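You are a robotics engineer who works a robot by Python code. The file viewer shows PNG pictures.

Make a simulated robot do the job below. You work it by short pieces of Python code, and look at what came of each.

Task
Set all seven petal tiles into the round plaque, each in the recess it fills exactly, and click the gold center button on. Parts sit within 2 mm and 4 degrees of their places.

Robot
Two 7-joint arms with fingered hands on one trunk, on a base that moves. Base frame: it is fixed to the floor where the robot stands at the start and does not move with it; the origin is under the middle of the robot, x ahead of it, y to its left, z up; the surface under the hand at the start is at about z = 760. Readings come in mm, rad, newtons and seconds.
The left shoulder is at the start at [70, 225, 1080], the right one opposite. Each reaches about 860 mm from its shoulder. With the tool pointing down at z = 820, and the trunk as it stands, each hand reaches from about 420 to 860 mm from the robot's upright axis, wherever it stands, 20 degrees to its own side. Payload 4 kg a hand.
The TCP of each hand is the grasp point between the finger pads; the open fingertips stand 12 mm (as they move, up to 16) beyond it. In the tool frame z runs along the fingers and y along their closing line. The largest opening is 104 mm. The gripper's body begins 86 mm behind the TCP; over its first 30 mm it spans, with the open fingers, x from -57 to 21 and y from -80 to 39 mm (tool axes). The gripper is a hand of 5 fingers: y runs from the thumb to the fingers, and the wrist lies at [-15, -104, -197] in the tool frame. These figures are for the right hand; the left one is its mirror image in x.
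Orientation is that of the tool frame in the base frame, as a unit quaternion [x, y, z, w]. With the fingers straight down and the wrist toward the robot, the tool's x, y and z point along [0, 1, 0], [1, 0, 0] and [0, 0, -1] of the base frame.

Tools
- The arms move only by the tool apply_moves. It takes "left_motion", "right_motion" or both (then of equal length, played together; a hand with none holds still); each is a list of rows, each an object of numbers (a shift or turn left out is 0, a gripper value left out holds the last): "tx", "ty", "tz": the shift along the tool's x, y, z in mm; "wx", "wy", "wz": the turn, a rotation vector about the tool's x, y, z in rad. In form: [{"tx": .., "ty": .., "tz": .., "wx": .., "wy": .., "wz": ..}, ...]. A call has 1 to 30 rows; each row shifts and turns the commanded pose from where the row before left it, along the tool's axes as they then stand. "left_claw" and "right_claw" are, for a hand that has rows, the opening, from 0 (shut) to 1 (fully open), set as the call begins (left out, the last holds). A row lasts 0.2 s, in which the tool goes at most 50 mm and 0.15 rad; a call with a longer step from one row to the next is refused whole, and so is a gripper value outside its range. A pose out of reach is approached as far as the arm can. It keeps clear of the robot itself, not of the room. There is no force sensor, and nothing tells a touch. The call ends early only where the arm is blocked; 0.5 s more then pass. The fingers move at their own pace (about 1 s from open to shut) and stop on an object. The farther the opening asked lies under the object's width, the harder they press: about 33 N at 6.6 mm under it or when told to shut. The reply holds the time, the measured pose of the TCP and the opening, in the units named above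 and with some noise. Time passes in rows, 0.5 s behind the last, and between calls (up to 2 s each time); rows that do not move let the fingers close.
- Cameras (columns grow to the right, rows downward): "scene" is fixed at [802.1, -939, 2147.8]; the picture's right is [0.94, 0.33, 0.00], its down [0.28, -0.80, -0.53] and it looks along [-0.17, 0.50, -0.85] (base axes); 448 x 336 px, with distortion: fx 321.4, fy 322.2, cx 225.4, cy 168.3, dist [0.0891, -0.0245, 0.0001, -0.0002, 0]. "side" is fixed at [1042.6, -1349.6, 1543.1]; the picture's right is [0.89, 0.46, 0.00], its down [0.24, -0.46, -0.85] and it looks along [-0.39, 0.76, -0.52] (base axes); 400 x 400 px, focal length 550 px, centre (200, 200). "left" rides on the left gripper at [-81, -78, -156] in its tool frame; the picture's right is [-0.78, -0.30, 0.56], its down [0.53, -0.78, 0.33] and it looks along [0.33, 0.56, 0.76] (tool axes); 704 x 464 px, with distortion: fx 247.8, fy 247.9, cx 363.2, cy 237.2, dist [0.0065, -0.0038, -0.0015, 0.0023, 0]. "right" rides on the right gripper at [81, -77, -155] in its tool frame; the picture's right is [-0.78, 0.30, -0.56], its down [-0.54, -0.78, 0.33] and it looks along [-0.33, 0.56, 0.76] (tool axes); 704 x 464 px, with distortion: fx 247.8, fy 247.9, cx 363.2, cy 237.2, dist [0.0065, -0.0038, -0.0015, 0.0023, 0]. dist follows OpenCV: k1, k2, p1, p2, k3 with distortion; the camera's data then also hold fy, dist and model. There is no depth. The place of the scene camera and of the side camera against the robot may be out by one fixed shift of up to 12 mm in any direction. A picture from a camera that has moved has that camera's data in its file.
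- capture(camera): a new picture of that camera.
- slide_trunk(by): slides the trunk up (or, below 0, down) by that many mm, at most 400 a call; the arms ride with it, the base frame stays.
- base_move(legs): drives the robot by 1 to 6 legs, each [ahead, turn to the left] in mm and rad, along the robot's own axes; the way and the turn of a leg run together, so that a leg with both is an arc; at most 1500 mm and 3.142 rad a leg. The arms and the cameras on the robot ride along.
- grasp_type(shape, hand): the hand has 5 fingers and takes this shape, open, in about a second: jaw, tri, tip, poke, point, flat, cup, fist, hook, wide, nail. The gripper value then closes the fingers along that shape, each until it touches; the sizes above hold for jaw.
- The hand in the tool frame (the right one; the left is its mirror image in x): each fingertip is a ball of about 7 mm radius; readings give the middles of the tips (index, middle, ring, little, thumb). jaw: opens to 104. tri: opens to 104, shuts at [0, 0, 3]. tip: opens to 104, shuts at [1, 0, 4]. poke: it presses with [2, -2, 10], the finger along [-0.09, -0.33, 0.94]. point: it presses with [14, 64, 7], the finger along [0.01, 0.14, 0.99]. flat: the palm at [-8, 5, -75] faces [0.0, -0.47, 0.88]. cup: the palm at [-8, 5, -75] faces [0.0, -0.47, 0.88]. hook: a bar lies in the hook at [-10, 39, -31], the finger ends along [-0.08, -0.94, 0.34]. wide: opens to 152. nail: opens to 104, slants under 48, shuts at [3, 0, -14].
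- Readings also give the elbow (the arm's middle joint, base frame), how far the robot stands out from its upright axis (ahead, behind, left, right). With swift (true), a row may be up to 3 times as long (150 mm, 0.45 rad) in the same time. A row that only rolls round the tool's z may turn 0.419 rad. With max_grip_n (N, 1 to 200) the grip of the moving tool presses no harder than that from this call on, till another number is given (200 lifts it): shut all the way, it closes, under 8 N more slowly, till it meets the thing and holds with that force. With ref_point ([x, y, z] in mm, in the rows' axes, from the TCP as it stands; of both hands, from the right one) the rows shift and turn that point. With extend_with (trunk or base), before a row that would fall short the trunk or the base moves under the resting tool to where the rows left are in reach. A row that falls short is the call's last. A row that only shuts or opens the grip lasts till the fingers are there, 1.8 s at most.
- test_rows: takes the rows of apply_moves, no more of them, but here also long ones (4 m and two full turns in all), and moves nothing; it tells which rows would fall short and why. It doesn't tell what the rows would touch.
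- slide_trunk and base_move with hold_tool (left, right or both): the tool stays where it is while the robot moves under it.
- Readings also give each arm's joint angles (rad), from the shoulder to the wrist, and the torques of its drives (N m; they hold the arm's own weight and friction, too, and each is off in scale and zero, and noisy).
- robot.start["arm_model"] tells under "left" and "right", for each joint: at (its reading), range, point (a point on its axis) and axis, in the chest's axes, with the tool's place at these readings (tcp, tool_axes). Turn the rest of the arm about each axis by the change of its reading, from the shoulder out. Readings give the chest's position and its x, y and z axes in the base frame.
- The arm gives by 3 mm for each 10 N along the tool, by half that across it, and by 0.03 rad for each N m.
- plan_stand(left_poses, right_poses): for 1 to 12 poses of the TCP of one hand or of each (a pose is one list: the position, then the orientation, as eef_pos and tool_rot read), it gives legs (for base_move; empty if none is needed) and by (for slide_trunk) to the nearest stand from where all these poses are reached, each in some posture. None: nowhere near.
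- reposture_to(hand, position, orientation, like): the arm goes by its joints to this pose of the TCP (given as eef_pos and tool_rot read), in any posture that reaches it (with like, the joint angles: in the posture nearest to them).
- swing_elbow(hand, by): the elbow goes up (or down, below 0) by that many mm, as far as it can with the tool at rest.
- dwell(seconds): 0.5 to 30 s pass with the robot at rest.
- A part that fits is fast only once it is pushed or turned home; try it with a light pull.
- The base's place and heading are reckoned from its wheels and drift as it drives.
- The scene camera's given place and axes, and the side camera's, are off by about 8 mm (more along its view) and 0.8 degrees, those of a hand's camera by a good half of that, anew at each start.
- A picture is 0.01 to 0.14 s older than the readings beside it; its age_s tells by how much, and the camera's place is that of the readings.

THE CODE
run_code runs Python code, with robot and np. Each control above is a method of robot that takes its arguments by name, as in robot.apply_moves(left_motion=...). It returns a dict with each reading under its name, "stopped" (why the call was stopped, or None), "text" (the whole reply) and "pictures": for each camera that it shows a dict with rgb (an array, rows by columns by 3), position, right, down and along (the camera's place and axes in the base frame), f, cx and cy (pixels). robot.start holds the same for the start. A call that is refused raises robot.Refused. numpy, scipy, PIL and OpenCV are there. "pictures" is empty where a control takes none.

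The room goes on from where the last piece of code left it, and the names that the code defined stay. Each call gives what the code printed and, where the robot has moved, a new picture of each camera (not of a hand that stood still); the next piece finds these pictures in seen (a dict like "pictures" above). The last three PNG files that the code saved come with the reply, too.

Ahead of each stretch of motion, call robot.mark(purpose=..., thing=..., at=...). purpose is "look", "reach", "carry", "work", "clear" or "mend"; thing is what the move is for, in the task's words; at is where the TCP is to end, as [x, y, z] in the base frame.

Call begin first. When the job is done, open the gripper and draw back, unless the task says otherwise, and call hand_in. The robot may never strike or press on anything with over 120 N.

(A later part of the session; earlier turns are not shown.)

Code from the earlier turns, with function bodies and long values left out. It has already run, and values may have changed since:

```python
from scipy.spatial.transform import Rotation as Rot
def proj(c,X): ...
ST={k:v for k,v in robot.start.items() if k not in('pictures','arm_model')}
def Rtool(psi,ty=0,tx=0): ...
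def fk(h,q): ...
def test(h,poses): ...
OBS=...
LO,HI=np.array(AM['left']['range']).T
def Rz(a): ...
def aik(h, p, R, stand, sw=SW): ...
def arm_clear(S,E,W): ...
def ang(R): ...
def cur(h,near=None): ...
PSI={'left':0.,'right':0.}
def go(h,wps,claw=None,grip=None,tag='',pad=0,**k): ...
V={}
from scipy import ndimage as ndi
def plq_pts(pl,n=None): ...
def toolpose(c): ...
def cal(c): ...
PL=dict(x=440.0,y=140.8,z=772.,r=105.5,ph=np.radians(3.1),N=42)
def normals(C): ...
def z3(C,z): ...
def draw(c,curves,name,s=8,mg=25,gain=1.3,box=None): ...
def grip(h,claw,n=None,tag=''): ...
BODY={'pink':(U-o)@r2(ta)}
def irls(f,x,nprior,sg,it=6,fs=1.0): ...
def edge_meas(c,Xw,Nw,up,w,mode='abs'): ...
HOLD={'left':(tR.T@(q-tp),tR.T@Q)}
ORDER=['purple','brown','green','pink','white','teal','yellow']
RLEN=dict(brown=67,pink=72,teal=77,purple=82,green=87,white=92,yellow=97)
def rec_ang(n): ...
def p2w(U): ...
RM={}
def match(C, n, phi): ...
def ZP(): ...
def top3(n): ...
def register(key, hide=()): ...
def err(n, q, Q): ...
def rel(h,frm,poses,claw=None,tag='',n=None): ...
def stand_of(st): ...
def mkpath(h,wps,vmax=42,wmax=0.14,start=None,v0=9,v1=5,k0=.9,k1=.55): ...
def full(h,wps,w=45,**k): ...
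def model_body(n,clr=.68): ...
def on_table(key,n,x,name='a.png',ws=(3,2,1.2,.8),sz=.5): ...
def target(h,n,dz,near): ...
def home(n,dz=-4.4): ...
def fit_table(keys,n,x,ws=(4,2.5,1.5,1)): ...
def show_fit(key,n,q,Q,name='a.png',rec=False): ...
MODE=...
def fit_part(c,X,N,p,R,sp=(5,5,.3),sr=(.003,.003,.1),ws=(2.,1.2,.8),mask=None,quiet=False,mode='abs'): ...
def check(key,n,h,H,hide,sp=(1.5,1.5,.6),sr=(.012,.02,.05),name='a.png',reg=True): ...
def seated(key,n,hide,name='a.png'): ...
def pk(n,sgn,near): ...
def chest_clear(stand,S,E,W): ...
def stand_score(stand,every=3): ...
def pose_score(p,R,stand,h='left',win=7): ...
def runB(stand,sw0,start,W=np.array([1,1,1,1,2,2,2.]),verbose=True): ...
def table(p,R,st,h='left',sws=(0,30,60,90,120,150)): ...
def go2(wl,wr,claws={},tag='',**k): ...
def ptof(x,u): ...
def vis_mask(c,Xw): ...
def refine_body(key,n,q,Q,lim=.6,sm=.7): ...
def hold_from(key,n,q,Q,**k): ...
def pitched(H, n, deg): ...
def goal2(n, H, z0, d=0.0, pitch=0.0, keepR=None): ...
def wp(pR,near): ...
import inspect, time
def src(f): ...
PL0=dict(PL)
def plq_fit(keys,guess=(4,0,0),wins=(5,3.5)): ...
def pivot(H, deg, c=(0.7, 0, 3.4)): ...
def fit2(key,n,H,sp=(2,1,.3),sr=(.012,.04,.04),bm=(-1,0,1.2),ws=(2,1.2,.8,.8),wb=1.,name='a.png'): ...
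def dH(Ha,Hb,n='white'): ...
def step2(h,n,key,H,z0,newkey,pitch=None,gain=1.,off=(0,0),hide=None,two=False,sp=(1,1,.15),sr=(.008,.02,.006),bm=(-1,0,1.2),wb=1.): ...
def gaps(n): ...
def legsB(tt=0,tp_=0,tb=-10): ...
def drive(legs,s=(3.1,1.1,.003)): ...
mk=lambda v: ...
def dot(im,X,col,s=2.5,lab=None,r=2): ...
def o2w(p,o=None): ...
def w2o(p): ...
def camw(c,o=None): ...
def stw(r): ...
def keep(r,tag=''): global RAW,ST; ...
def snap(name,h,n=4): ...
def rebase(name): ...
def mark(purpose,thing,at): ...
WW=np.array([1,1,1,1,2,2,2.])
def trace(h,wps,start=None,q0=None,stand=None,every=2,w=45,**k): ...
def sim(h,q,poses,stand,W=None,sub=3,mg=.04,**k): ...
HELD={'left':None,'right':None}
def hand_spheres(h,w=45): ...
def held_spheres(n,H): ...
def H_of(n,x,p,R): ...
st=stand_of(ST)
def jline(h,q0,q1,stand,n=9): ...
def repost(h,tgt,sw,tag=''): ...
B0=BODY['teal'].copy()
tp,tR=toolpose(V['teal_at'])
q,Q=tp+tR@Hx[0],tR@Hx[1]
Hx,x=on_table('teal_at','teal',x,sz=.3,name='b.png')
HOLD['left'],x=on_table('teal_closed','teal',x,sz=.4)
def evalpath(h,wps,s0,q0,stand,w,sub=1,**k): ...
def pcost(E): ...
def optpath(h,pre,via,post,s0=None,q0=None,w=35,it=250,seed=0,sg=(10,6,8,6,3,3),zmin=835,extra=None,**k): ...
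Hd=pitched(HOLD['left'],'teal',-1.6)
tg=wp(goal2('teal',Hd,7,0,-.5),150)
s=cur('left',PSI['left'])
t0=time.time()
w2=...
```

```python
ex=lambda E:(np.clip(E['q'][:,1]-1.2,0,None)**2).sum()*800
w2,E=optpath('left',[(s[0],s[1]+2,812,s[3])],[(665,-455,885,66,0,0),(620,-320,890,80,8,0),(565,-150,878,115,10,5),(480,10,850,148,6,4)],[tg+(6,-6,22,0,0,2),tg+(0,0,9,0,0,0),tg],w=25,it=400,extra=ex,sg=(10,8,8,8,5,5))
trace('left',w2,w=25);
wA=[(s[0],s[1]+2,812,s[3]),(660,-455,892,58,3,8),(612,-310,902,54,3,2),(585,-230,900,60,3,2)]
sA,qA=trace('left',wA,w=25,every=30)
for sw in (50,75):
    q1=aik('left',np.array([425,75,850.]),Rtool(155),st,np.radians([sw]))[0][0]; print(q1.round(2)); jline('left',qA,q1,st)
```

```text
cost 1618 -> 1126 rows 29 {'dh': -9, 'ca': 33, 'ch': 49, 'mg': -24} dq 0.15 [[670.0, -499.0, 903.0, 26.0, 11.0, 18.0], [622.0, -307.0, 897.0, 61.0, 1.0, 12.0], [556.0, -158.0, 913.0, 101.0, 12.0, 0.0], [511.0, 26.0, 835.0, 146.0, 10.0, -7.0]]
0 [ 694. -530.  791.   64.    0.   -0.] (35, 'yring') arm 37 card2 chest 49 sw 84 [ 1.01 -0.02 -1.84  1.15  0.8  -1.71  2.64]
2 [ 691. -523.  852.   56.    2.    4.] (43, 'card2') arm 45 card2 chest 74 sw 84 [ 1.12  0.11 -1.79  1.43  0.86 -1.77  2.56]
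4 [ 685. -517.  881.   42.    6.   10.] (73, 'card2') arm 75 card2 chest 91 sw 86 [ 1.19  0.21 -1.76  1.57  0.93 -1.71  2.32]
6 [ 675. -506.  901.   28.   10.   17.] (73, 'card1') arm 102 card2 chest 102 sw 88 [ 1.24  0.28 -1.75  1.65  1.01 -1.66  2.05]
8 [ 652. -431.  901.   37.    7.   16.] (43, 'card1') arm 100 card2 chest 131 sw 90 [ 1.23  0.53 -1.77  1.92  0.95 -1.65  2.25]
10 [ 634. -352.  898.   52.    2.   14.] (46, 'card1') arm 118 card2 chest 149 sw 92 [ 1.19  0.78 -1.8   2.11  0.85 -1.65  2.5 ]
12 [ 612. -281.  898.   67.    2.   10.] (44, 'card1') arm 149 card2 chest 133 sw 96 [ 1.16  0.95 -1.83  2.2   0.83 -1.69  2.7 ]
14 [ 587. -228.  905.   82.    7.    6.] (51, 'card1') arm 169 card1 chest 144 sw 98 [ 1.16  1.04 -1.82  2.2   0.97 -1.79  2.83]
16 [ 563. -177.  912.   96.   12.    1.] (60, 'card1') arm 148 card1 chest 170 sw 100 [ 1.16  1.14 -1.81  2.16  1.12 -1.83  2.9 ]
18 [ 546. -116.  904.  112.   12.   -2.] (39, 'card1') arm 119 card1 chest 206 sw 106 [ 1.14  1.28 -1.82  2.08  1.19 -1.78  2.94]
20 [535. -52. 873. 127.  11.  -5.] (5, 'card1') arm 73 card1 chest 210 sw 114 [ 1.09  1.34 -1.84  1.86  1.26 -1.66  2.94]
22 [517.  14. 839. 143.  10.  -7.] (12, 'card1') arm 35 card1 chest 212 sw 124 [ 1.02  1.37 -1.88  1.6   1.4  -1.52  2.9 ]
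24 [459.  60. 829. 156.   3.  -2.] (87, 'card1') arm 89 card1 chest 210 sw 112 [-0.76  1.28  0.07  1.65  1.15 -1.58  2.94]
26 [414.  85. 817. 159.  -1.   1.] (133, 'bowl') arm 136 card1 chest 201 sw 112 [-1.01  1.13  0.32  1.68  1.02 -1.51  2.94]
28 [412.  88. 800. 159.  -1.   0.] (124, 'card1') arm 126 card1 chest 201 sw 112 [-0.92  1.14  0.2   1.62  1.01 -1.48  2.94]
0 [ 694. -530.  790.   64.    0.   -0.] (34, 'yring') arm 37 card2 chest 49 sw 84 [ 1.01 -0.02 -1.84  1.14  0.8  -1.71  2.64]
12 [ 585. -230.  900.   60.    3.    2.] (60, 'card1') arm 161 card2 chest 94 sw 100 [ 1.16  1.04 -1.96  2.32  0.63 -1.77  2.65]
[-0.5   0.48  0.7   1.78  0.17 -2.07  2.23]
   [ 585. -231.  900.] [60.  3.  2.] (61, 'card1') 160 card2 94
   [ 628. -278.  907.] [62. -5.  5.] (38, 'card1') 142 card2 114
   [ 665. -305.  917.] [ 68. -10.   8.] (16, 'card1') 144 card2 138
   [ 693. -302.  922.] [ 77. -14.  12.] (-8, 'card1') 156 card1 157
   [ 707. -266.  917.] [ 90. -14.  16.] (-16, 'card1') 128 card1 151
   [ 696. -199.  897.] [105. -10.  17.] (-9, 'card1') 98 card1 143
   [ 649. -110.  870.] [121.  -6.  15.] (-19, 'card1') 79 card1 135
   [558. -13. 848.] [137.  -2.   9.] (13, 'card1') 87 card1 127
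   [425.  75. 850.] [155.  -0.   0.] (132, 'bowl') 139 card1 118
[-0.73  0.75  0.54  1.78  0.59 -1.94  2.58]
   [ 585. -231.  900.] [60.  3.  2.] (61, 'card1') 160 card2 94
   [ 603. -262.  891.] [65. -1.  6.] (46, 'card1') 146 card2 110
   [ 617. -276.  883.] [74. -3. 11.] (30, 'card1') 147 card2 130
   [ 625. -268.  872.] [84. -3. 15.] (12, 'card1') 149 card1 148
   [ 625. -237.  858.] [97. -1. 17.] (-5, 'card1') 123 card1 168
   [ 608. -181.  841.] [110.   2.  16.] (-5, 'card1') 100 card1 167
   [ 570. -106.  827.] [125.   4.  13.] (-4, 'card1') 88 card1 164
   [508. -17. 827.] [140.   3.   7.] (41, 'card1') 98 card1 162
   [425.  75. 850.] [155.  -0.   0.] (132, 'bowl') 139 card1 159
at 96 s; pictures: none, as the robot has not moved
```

```python
for via in ([(660,-455,890,70,0,10),(608,-320,900,95,0,20),(553,-150,885,128,0,22),(478,10,852,150,0,12)],
            [(660,-455,890,72,0,10),(608,-320,900,105,0,24),(550,-150,885,140,0,26),(478,10,852,156,0,14)]):
    w2=[(s[0],s[1]+2,812,s[3])]+via+[tuple(tg+(6,-6,22,0,0,2)),tuple(tg+(0,0,9,0,0,0)),tuple(tg)]
    trace('left',w2,w=25); ps,out=mkpath('left',w2); print(len(ps),test('left',ps[:30])['text'][:600])
```

```text
0 [ 694. -530.  791.   64.    0.   -0.] (35, 'yring') arm 37 card2 chest 49 sw 84 [ 1.01 -0.02 -1.84  1.14  0.8  -1.71  2.64]
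2 [ 683. -504.  858.   65.    0.    4.] (45, 'card2') arm 47 card2 chest 80 sw 82 [ 1.11  0.16 -1.76  1.49  0.89 -1.83  2.73]
4 [ 653. -437.  893.   72.    0.   12.] (43, 'stenc') arm 84 card2 chest 119 sw 84 [ 1.14  0.46 -1.7   1.85  0.98 -1.81  2.87]
6 [ 623. -362.  899.   87.    0.   18.] (39, 'stenc') arm 120 card2 chest 150 sw 76 [ 0.91  0.76 -1.44  2.08  0.93 -1.83  2.96]
8 [ 596. -284.  899.  102.    0.   21.] (48, 'card1') arm 171 card1 chest 144 sw 70 [ 0.43  0.95 -0.94  2.21  0.84 -1.89  2.96]
10 [ 572. -206.  892.  118.    0.   22.] (47, 'card1') arm 166 card1 chest 165 sw 72 [-0.08  1.03 -0.39  2.24  0.81 -1.83  2.96]
12 [ 544. -128.  882.  131.    0.   22.] (42, 'bowl') arm 164 card1 chest 193 sw 80 [-0.55  1.06  0.07  2.21  0.86 -1.7   2.96]
14 [512. -52. 868. 142.   0.  18.] (35, 'bowl') arm 156 card1 chest 191 sw 88 [-0.81  1.03  0.33  2.09  0.89 -1.65  2.92]
16 [472.  19. 850. 151.  -0.  11.] (75, 'bowl') arm 143 card1 chest 188 sw 92 [-0.91  0.98  0.44  1.92  0.89 -1.65  2.87]
18 [425.  74. 829. 159.  -1.   4.] (125, 'bowl') arm 140 card1 chest 186 sw 98 [-0.93  0.97  0.43  1.74  0.89 -1.65  2.86]
20 [412.  88. 807. 159.  -1.   0.] (127, 'card1') arm 129 card1 chest 187 sw 100 [-0.86  0.98  0.32  1.64  0.86 -1.63  2.85]
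21 [412.  88. 800. 159.  -1.   0.] (124, 'card1') arm 126 card1 chest 186 sw 100 [-0.84  0.98  0.29  1.62  0.86 -1.62  2.84]
22 every row is in reach
left fingertips at the last pose, as now bent (base frame): [[379.0, 86.0, 793.0], [396.0, 70.0, 850.0], [392.0, 52.0, 858.0], [388.0, 42.0, 864.0], [414.0, 72.0, 794.0]]
0 [ 694. -530.  790.   64.    0.   -0.] (34, 'yring') arm 37 card2 chest 49 sw 84 [ 1.01 -0.02 -1.84  1.14  0.8  -1.71  2.64]
2 [ 684. -506.  855.   66.    0.    3.] (43, 'card2') arm 45 card2 chest 77 sw 82 [ 1.11  0.14 -1.76  1.47  0.89 -1.83  2.73]
4 [ 655. -443.  892.   74.    0.   11.] (46, 'stenc') arm 84 card2 chest 116 sw 82 [ 1.13  0.44 -1.69  1.82  0.99 -1.82  2.89]
6 [ 633. -387.  898.   88.    0.   19.] (31, 'stenc') arm 112 card2 chest 140 sw 72 [ 0.86  0.67 -1.37  2.01  0.91 -1.88  2.95]
8 [ 612. -332.  900.  102.    0.   24.] (44, 'card1') arm 153 card2 chest 140 sw 60 [ 0.43  0.78 -0.89  2.15  0.79 -1.96  2.95]
10 [ 589. -265.  898.  118.    0.   25.] (47, 'card1') arm 169 card1 chest 142 sw 56 [ 0.04  0.83 -0.45  2.23  0.73 -1.97  2.96]
12 [ 566. -193.  890.  133.    0.   26.] (51, 'card1') arm 170 card1 chest 162 sw 58 [-0.31  0.8  -0.04  2.26  0.71 -1.92  2.96]
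14 [ 538. -118.  881.  144.    0.   25.] (39, 'bowl') arm 170 card1 chest 165 sw 68 [-0.6   0.81  0.27  2.21  0.77 -1.8   2.94]
16 [507. -45. 866. 152.   0.  20.] (37, 'bowl') arm 158 card1 chest 165 sw 74 [-0.72  0.8   0.44  2.08  0.8  -1.79  2.88]
18 [469.  24. 848. 157.  -0.  12.] (79, 'bowl') arm 144 card1 chest 167 sw 78 [-0.79  0.81  0.51  1.9   0.79 -1.78  2.8 ]
20 [424.  75. 828. 159.  -1.   4.] (126, 'bowl') arm 140 card1 chest 169 sw 84 [-0.81  0.83  0.49  1.74  0.74 -1.77  2.74]
22 [412.  88. 806. 159.  -1.   0.] (127, 'card1') arm 129 card1 chest 170 sw 86 [-0.77  0.84  0.41  1.64  0.7  -1.75  2.73]
23 [412.  88. 800. 159.  -1.   0.] (124, 'card1') arm 126 card1 chest 170 sw 86 [-0.75  0.83  0.39  1.62  0.69 -1.74  2.73]
24 every row is in reach
left fingertips at the last pose, as now bent (base frame): [[379.0, 87.0, 793.0], [396.0, 70.0, 850.0], [392.0, 53.0, 858.0], [388.0, 43.0, 864.0], [414.0, 72.0, 794.0]]
at 96 s; pictures: scene, side
```

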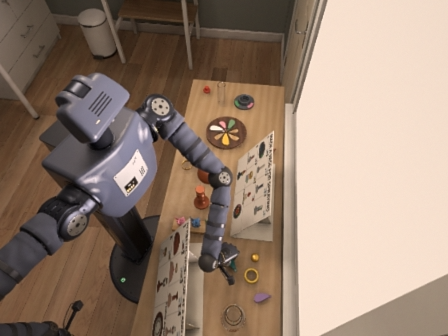

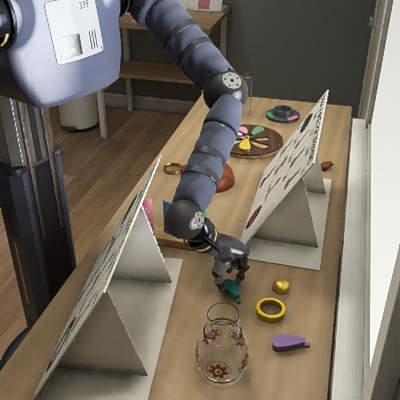

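```python
tg=wp(goal2('teal',Hd,10,0,-.5),150)
w2=[(s[0],s[1]+2,815,s[3]),(660,-455,896,70,0,10),(608,-320,905,95,0,20),(553,-150,892,128,0,22),(480,10,858,150,0,12),tuple(tg+(6,-6,22,0,0,2)),tuple(tg+(0,0,8,0,0,0)),tuple(tg)]
ps,out=full('left',w2,w=25)
mark('carry','teal petal tile',tg)
go('left',w2,tag='teal_hov'); snap('teal_hov','left',6)
c=cal(V['teal_hov'])
draw(c,[(plq_pts(PL),(0,255,0))]+[(z3(p2w(RM[n][0]),ZP()),(0,255,255)) for n in ORDER],'b.png',s=4,mg=10);
```

```text
23 rows; min clearance (31, 'card2') at row 1 | every row is in reach
   arm clearance (33, 'card2', 1) limit margin (np.float64(0.04), 'J7', 6) swivel [84, 78, 78, 94, 98] q [-0.84  0.97  0.32  1.63  0.84 -1.64  2.83]
t 101.1 left [415.73  87.07 800.6  158.81  -0.54   0.23] grip 23.0 idx [-0.4 18.   3.8] thumb [ -0.4 -20.6   3.1] swivel 93 [123.] ['card1'] q [-0.785, 0.913, 0.335, 1.609, 0.782, -1.677, 2.777] tau [-1.57, 8.94, 6.02, 2.23, -0.44, -0.66, 0.1] chest [221.2, -488.8, 1304.7]
at 101 s; pictures: scene, left, side, b.png
```

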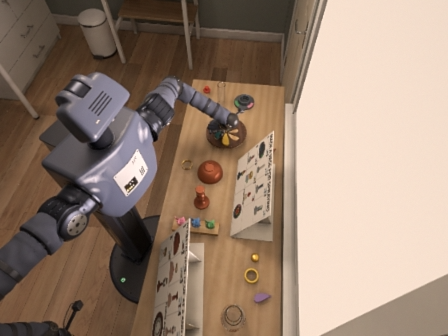

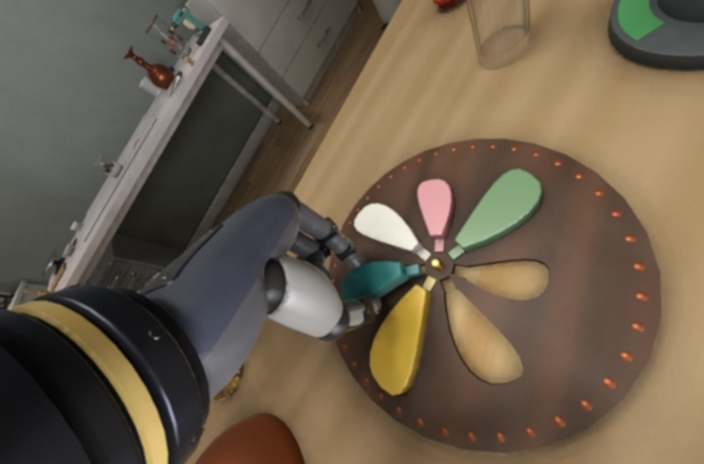

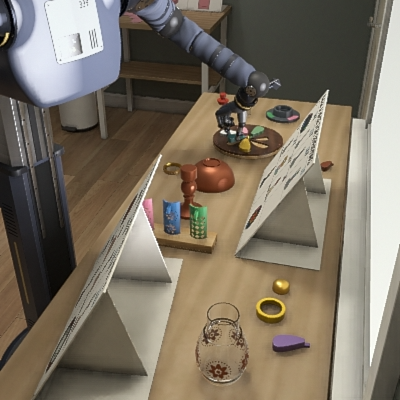

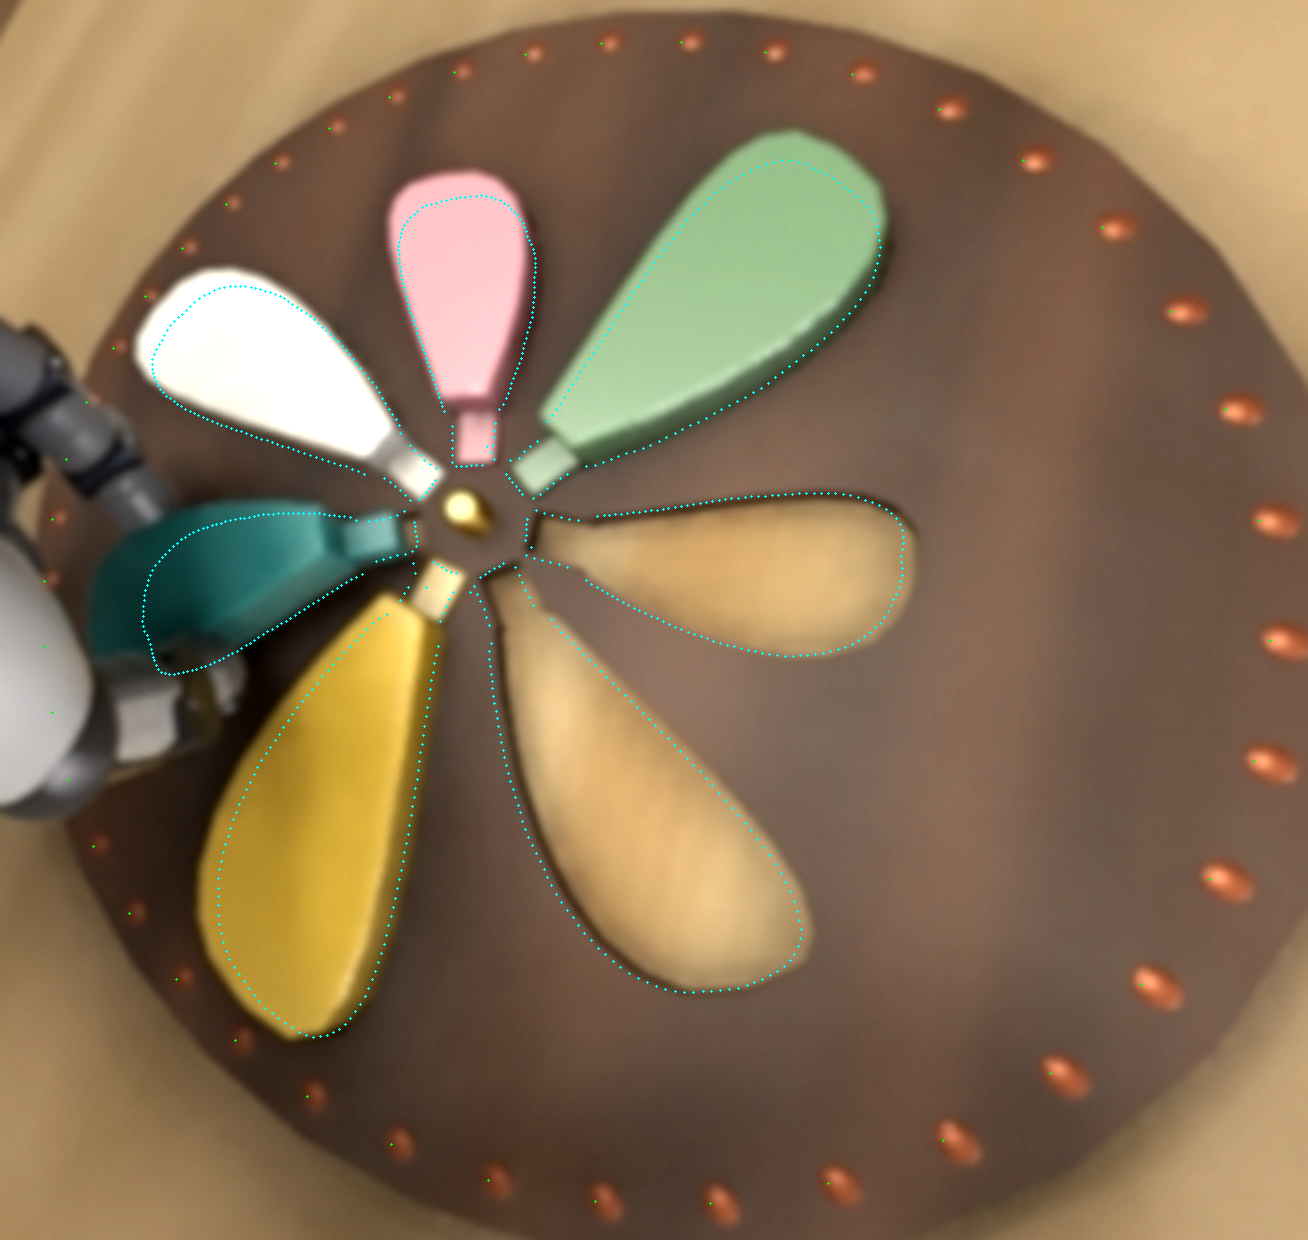

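```python
x=plq_fit(['teal_hov'],(PL['x']-PL0['x'],PL['y']-PL0['y'],PL['ph']-PL0['ph']))
PL.update(x=PL0['x']+x[0],y=PL0['y']+x[1],ph=PL0['ph']+x[2]); print(PL)
HID=['pink','yellow','green','white','teal']
H,q,Q=check('teal_hov','teal','left',Hd,HID,sp=(1,1,.4),sr=(.015,.03,.03)); dH(Hd,H,'teal')
c=cal(V['teal_hov'])
for n in HID[:4]:
    p,A=home(n); X,N=top3(n); q_,Q_=fit_part(c,X,N,p,A,sp=(.5,.5,3),sr=(.08,.05,.015),ws=(2.5,1.5,1,.8),mode=MODE[n]); print(n); err(n,q_,Q_)
draw(c,[(home(n)[0]+top3(n)[0]@home(n)[1].T,(255,0,0)) for n in HID[:4]]+[(z3(p2w(RM[n][0]),ZP()),(0,255,255)) for n in ORDER],'b.png',s=5,mg=10);
```

```text
['teal_hov'] [37] [13.18 -0.09] 0.8 rms px 0.34
{'x': np.float64(446.2100570169008), 'y': np.float64(134.69614955434963), 'z': np.float64(777.6905302719094), 'r': np.float64(104.9974185269935), 'ph': np.float64(0.06962488985956937), 'N': 42, 'zt': np.float64(760.4469690342778)}
teal_hov 37 studs rms 0.19 [-0.519 -0.388  0.743  0.002 -0.002 -0.001]
  view shift [-0.1   0.01  0.6 ] [ 0.   -0.08 -0.01]
  fit d [0.54 0.42 0.13] [0.22 1.15 1.72] ± [0.21 0.08 0.35] [0.48 0.52 0.3 ] mad 0.16 n 105 out 12
  err tab [0.4  2.05 7.68] mid [0.32 3.18 8.62] end [0.23 3.81 9.12] roll/pitch/yaw [-0.81 -1.35  1.54]
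   vs ref: pinch [-0.67  0.47  0.23] rpy [-1.02 -0.52  1.73]
  fit d [-0.15 -0.14  0.66] [-1.21  0.84  0.01] ± [0.27 0.08 0.49] [0.47 0.44 0.19] mad 0.08 n 138 out 2
pink
  err tab [-0.1   0.53 -3.55] mid [-0.1   0.55 -3.75] end [-0.1   0.55 -3.82] roll/pitch/yaw [1.42 0.39 0.01]
  fit d [-0.19  0.63  0.51] [-0.03  1.73 -0.54] ± [0.14 0.12 0.3 ] [0.62 0.52 0.31] mad 0.11 n 138 out 11
yellow
  err tab [-0.77 -0.02 -3.55] mid [-0.75 -0.56 -3.99] end [-0.72 -0.84 -4.28] roll/pitch/yaw [-1.68  0.4  -0.54]
  fit d [-0.16 -0.08  0.34] [-0.4   1.32 -0.03] ± [0.12 0.1  0.32] [0.56 0.43 0.28] mad 0.11 n 138 out 3
green
  err tab [-0.27  0.45 -3.64] mid [-0.27  0.43 -4.16] end [-0.27  0.42 -4.4 ] roll/pitch/yaw [ 1.21  0.66 -0.03]
  fit d [ 0.69 -0.28  0.78] [0.66 0.47 0.01] ± [0.31 0.04 0.5 ] [0.5  0.36 0.11] mad 0.11 n 138 out 3
white
  err tab [-0.58  0.13 -3.92] mid [-0.58  0.14 -3.53] end [-0.58  0.15 -3.35] roll/pitch/yaw [-0.67 -0.45  0.01]
at 101 s; pictures: a.png, b.png
```

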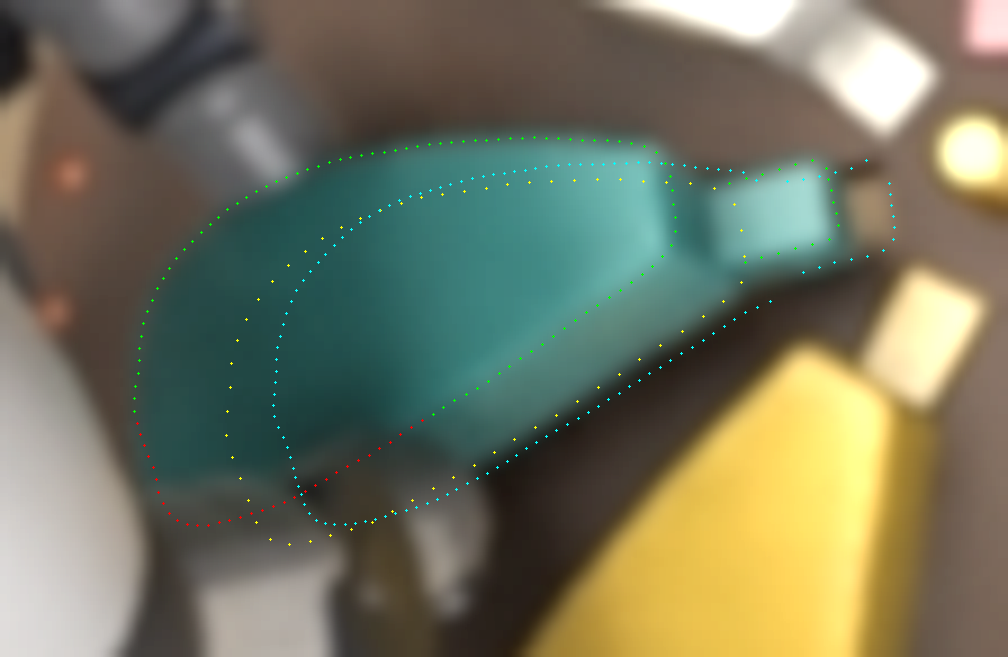

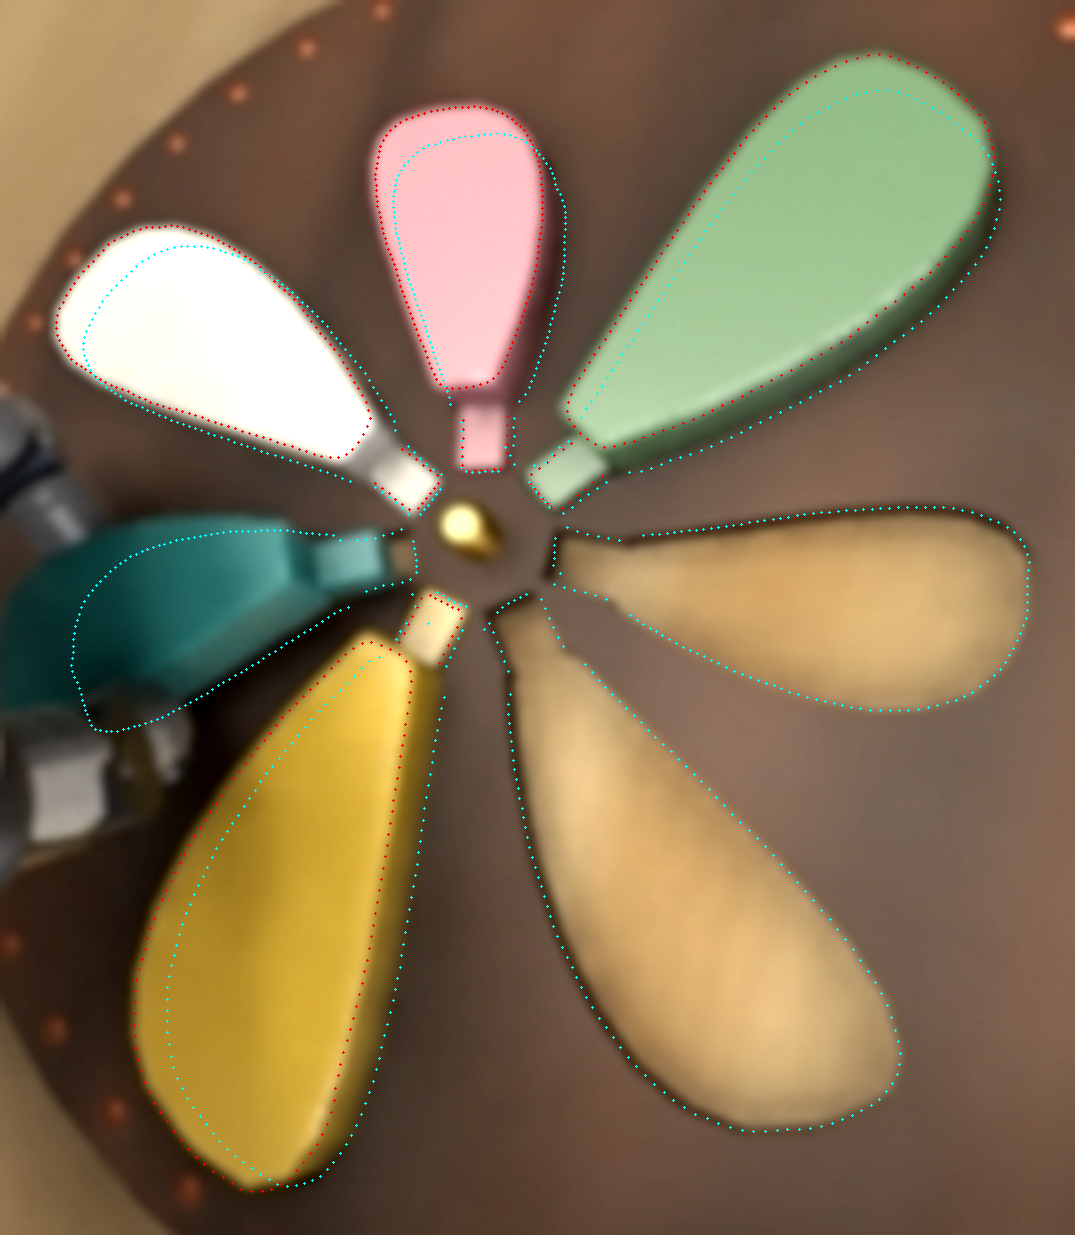

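```python
def fit3(key,n,H,sp=(1,1,.3),sr=(.012,.03,.03),ws=(2,1.2,.8,.8),wn=.5,wb=1.,wt_=1.,name='a.png',fm=None,bm=None,nm='abs',rec=False,s=12):
    # far top edges and near bottom edges by colour, near top edges and tab by the strongest step
    c=cal(V[key]); tp,tR=V[key].get('tp') or toolpose(V[key]); p,R=tp+tR@H[0],tR@H[1]; X,N=top3(n); nb_=len(BODY[n]); fm=MODE[n] if fm is None else fm; bm=fm if bm is None else bm
    def face(X,N): vd=c['position']-(p+X@R.T); vd/=np.linalg.norm(vd,axis=1,keepdims=True); return ((N@R.T)*vd).sum(1)
    vm=vis_mask(c,p+X@R.T); fc=face(X,N); tab=np.arange(len(X))>=nb_
    Xb=z3(BODY[n],0); Nb=z3(normals(BODY[n]),0)
    G=[(X,N,vm*(fc<-.03)*~tab,fm,.3),(X,N,vm*(fc>.12)*~tab*wn,nm,.3),(X,N,vm*tab*wt_,nm,.3),(Xb,Nb,ndi.minimum_filter1d(vis_mask(c,p+Xb@R.T),3,mode='wrap')*(face(Xb,Nb)>.12)*(Xb[:,0]>24)*wb,bm,.4)]
    G=[(X_[m>0],N_[m>0],m[m>0],md,sg_) for X_,N_,m,md,sg_ in G if (m>0).sum()>2]
    ctr=np.array([RLEN[n]*.74,2,11.]); pc=p+R@ctr; sg=np.r_[sp,sr]; x=np.zeros(6)
    def P(x): Q=Rot.from_rotvec(x[3:]).as_matrix()@R; return pc+x[:3]-Q@ctr,Q
    for w in ws:
        q,Q=P(x); M=[edge_meas(c,q+X_@Q.T,N_@Q.T,Q[:,2],w,md) for X_,N_,m,md,sg_ in G]
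        def f(x,parts=False):
            q,Q=P(x); r=[((proj(c,q+g_[0]@Q.T)-E)*nn).sum(1) for g_,(E,nn,wt) in zip(G,M)]
            return r if parts else np.concatenate([r_*np.clip(m_[2]*2,0,1)*g_[2]/g_[4] for r_,m_,g_ in zip(r,M,G)]+[x/sg])
        x,rr,sd_=irls(f,x,6,sg)
    q,Q=P(x); print(key,'d',x[:3].round(2),np.degrees(x[3:]).round(2),'±',sd_[:3].round(2),np.degrees(sd_[3:]).round(2),[(len(r),round(float(np.median(r)),2),round(float(np.median(np.abs(r))),2)) for r in f(x,True)])
    if name: draw(c,[(q+g_[0]@Q.T,col) for g_,col in zip(G,((0,255,0),(255,0,255),(255,255,0),(255,0,0)))]+([(z3(p2w(RM[n][0]),ZP()),(0,255,255))] if rec else []),name,s=s,mg=8)
    return (tR.T@(q-tp),tR.T@Q),q,Q
H0=HOLD['left']
Hc,q,Q=fit3('teal_closed','teal',H0,sp=(1,1,.1),sr=(.002,.002,.03),wb=0,name='b.png'); dH(H0,Hc,'teal')
for kw in (dict(wn=0,wb=1),dict(wn=1,wb=0),dict(wn=.7,wb=1)):
    H,q,Q=fit3('teal_hov','teal',Hd,**kw); dH(H0,H,'teal'); err('teal',q,Q)
```

```text
teal_closed d [-0.31  0.12 -0.03] [-0.04 -0.    0.49] ± [0.07 0.09 0.1 ] [0.11 0.11 0.15] [(56, -0.03, 0.11), (28, -0.22, 0.25), (18, 0.02, 0.11)]
   vs ref: pinch [ 0.31  0.12 -0.03] rpy [0.03 0.03 0.49]
teal_hov d [ 0.4  -0.    0.15] [-0.31 -2.45  1.22] ± [0.17 0.08 0.25] [0.45 0.58 0.23] [(58, 0.05, 0.15), (18, 0.07, 0.12), (21, 0.08, 0.08)]
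   vs ref: pinch [-0.26  0.32  0.14] rpy [ 2.13 -0.35  1.22]
  err tab [0.46 2.92 8.85] mid [0.41 3.67 8.65] end [0.36 4.08 8.62] roll/pitch/yaw [2.37 0.41 1.02]
teal_hov d [ 0.59 -0.1   0.05] [0.8  0.79 1.41] ± [0.19 0.09 0.26] [0.4  0.35 0.22] [(58, 0.13, 0.34), (29, 0.1, 0.19), (18, -0.06, 0.16)]
   vs ref: pinch [-0.3   0.53  0.04] rpy [-1.12 -1.44  1.41]
  err tab [0.64 2.34 8.04] mid [0.59 3.24 8.49] end [0.51 3.74 8.71] roll/pitch/yaw [-0.88 -0.67  1.24]
teal_hov d [ 0.75 -0.03  0.24] [0.32 0.1  1.53] ± [0.17 0.09 0.25] [0.42 0.35 0.22] [(58, 0.13, 0.29), (29, 0.21, 0.29), (18, -0.01, 0.16), (21, 0.13, 0.13)]
   vs ref: pinch [-0.44  0.61  0.23] rpy [-0.27 -1.4   1.53]
  err tab [0.49 2.51 8.22] mid [0.43 3.49 8.68] end [0.35 4.03 8.93] roll/pitch/yaw [-0.04 -0.63  1.34]
at 101 s; pictures: b.png, a.png
```

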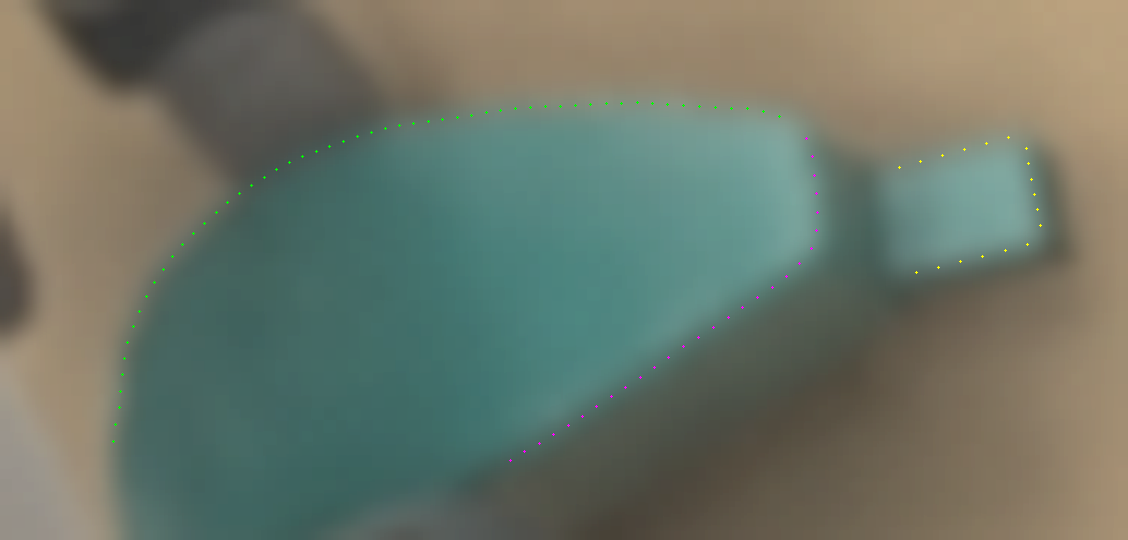

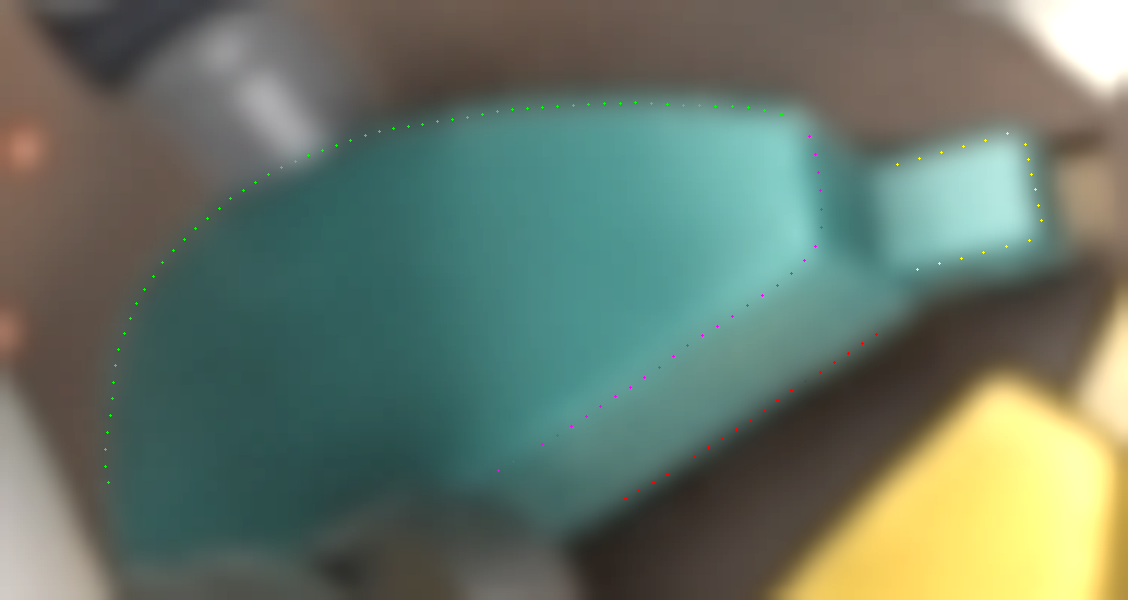

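```python
def step3(h,n,key,H,z0,newkey,pitch=None,gain=1.,off=(0,0),hide=None,prof=(1.,),sp=(1,1,.15),sr=(.008,.02,.015),**kw):
    frm=V[key]['tp']; p,R=goal2(n,H,z0,0,pitch if pitch is not None else 0.,None if pitch is not None else frm[1])
    if pitch is None:
        A=Rz(PL['ph']+rec_ang(n)); m=np.array([RLEN[n]*.74,2,0]); p=np.array([PL['x'],PL['y'],ZP()+z0])+A@m-R@(H[0]+H[1]@m)
    p[:2]=frm[0][:2]+gain*(p[:2]-frm[0][:2])+off; print('move',(p-frm[0]).round(2),np.round(np.subtract(ang(R),ang(frm[1])),2))
    ps=[(np.r_[p[:2],frm[0][2]+f*(p[2]-frm[0][2])],R) for f in prof]
    rel(h,frm,ps,tag=newkey); snap(newkey,h,6); register(newkey,hide or HID)
    H2,q,Q=fit3(newkey,n,H,sp=sp,sr=sr,rec=True,**kw); dH(H,H2,n); err(n,q,Q); print('  miss',(V[newkey]['tp'][0]-p).round(2)); return H2
H1=step3('left','teal','teal_hov',H,2.2,'teal_low',prof=(.4,1.),wn=.7)
```

```text
move [-2.55  2.52 -6.51] [-1.34 -0.    0.  ]
t 101.9 left [411.53  89.77 794.6  157.73  -0.57   0.38] grip 23.0 idx [-0.4 18.   3.8] thumb [ -0.4 -20.6   3.1] swivel 94 [126.] ['card1'] q [-0.787, 0.908, 0.325, 1.595, 0.766, -1.651, 2.758] tau [-1.59, 9.08, 5.41, 2.2, -0.46, -0.63, 0.1] chest [221.4, -488.9, 1304.7]
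teal_low 37 studs rms 0.22 [-0.954 -1.114 -0.2    0.003  0.    -0.001]
  view shift [-0.99 -0.49 -0.15] [ 0.05  0.03 -0.02]
teal_low d [-0.18 -0.01 -0.01] [ 0.16  0.12 -0.07] ± [0.11 0.08 0.14] [0.33 0.31 0.21] [(57, 0.09, 0.25), (29, 0.17, 0.2), (18, -0.08, 0.15), (21, -0.08, 0.14)]
   vs ref: pinch [ 0.11 -0.13 -0.01] rpy [-0.2   0.06 -0.07]
  err tab [ 0.61 -1.68  1.72] mid [ 0.6  -1.5   2.15] end [ 0.59 -1.41  2.38] roll/pitch/yaw [-0.15 -0.59  0.24]
  miss [-1.38  0.41 -0.01]
at 102 s; pictures: scene, left, side, a.png
```

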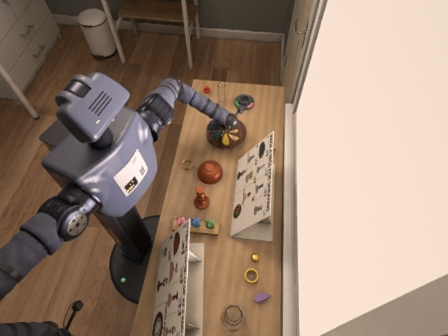

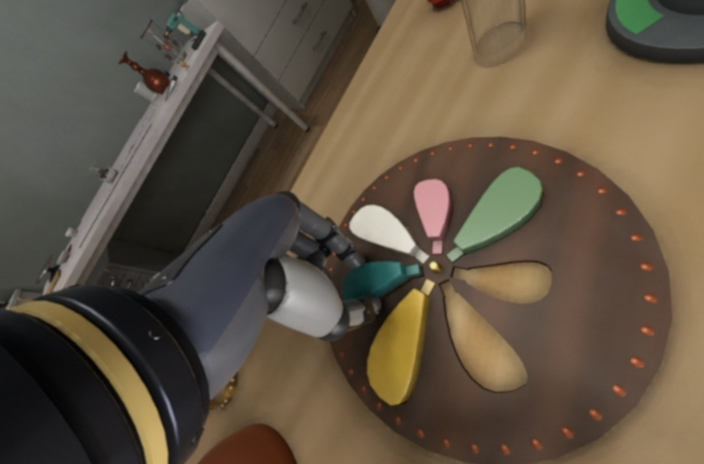

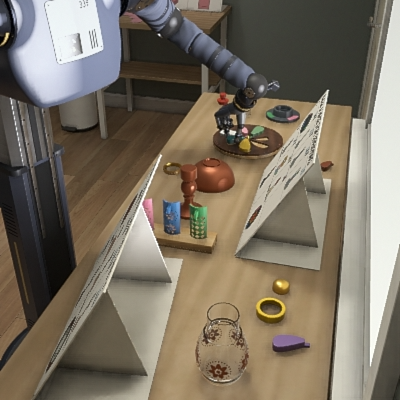

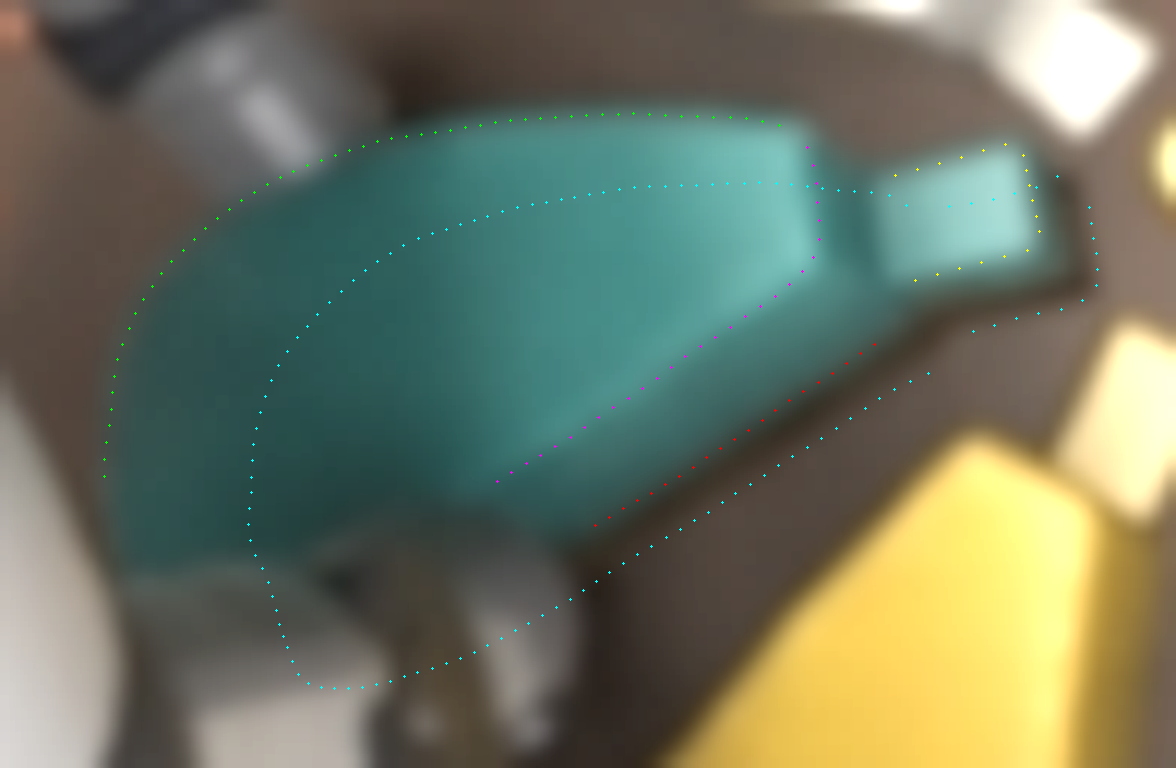

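```python
H2=step3('left','teal','teal_low',H1,1.4,'teal_low2',gain=.85,wn=.7)
```

```text
move [ 1.32 -0.35 -0.78] [-0.24  0.    0.  ]
t 102.6 left [413.43  91.27 792.9  157.32  -0.64   0.29] grip 23.0 idx [-0.4 18.   3.8] thumb [ -0.4 -20.6   3.1] swivel 95 [124.] ['card1'] q [-0.777, 0.909, 0.314, 1.59, 0.761, -1.648, 2.754] tau [-2.6, 9.99, 5.81, 2.71, -0.32, -0.61, 0.02] chest [221.2, -488.9, 1304.7]
teal_low2 36 studs rms 0.21 [ 0.022 -1.786  0.177  0.001 -0.    -0.001]
  view shift [ 0.02 -1.46  0.25] [-0.02  0.01 -0.03]
teal_low2 d [-0.15  0.03 -0.06] [ 0.28  0.41 -0.1 ] ± [0.11 0.08 0.14] [0.32 0.32 0.21] [(57, 0.02, 0.19), (29, 0.12, 0.2), (18, -0.12, 0.19), (21, -0.29, 0.32)]
   vs ref: pinch [ 0.07 -0.13 -0.06] rpy [-0.5  -0.02 -0.1 ]
  err tab [-0.66  0.27  0.21] mid [-0.65  0.02  0.57] end [-0.63 -0.12  0.75] roll/pitch/yaw [-0.7  -0.53 -0.34]
  miss [ 0.86  0.35 -0.74]
at 103 s; pictures: scene, side, a.png
```

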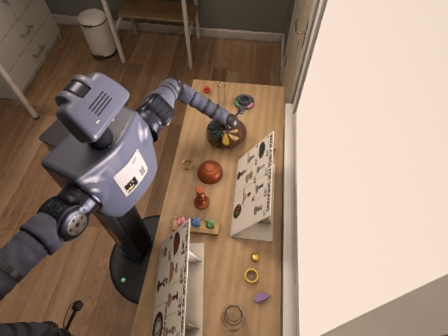

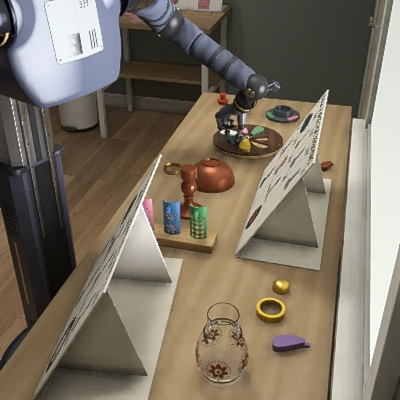

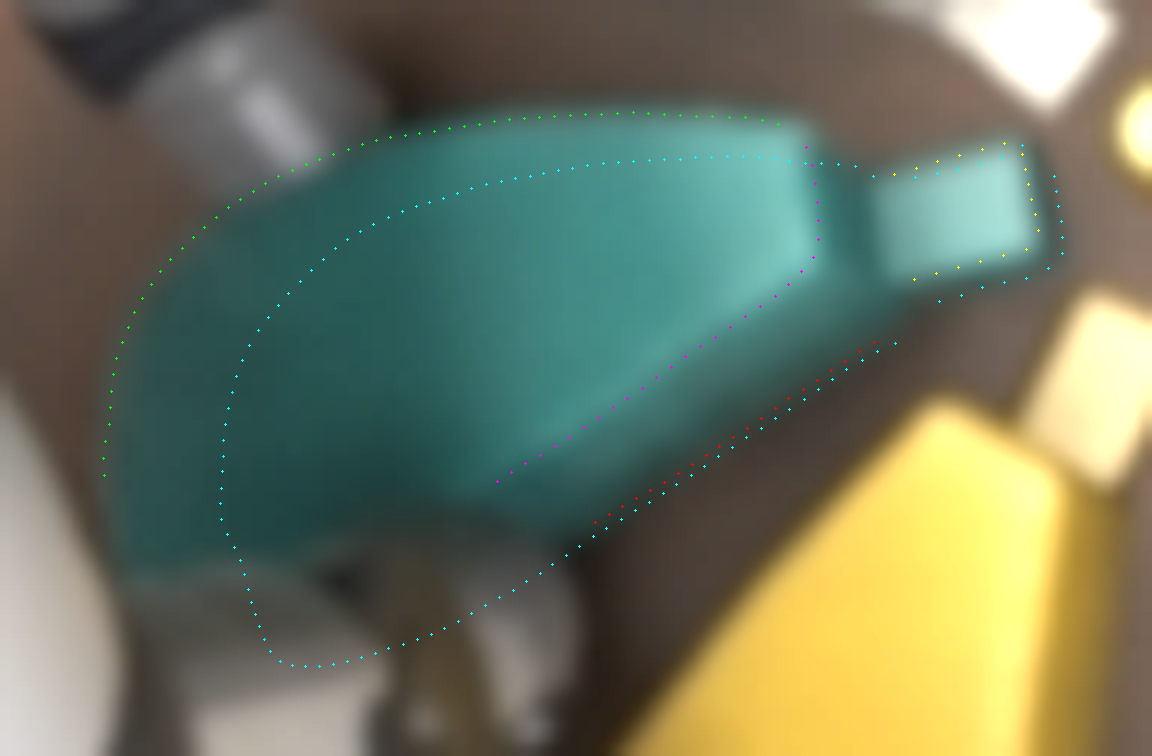

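```python
def nudge(h,n,key,H,duv,dz,newkey,yaw=0.,prof=(0,.45,1),fit=None,**kw):
    frm=V[key]['tp']; A=Rz(PL['ph']+rec_ang(n)); R1=Rz(np.radians(yaw))@frm[1]; d=A@np.r_[duv,0]
    ps=[(frm[0]+d+(0,0,dz*f),R1) for f in prof]
    rel(h,frm,ps,tag=newkey); snap(newkey,h,6); register(newkey,HID)
    H2,q,Q=fit3(newkey,n,H,sp=(1,1,.3),sr=(.012,.03,.02),rec=True,**kw); dH(H,H2,n); err(n,q,Q); print('  miss',(V[newkey]['tp'][0]-ps[-1][0]).round(2),'tool z',V[newkey]['tp'][0][2].round(2)); return H2
H3=nudge('left','teal','teal_low2',H1,(.55,-.1),-2.2,'teal_in',yaw=.15,wn=.7,wb=0)
```

```text
t 103.7 left [413.03  89.97 791.4  157.16  -0.57   0.38] grip 23.0 idx [-0.4 18.   3.8] thumb [ -2.  -20.    3.9] swivel 94 [123.] ['card1'] q [-0.775, 0.906, 0.309, 1.588, 0.757, -1.644, 2.754] tau [-2.9, 9.15, 6.0, 2.23, -0.39, -0.76, 0.05] chest [221.3, -489.0, 1304.7]
teal_in 36 studs rms 0.20 [-0.832 -1.712  0.033  0.002  0.     0.001]
  view shift [-0.82 -1.43  0.09] [0.03 0.02 0.05]
teal_in d [ 0.22  0.57 -0.11] [ 1.73 -1.03  2.26] ± [0.19 0.09 0.27] [0.41 0.38 0.23] [(56, 0.02, 0.14), (29, 0.11, 0.2), (18, 0.07, 0.14)]
   vs ref: pinch [-0.59 -0.17 -0.1 ] rpy [-0.21  1.99  2.27]
  err tab [-0.74 -1.75  0.16] mid [-0.85 -0.32 -0.97] end [-0.97  0.47 -1.6 ] roll/pitch/yaw [-0.37  1.52  1.96]
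  miss [-0.3  -0.15  0.59] tool z 791.77
at 104 s; pictures: scene, side, a.png
```

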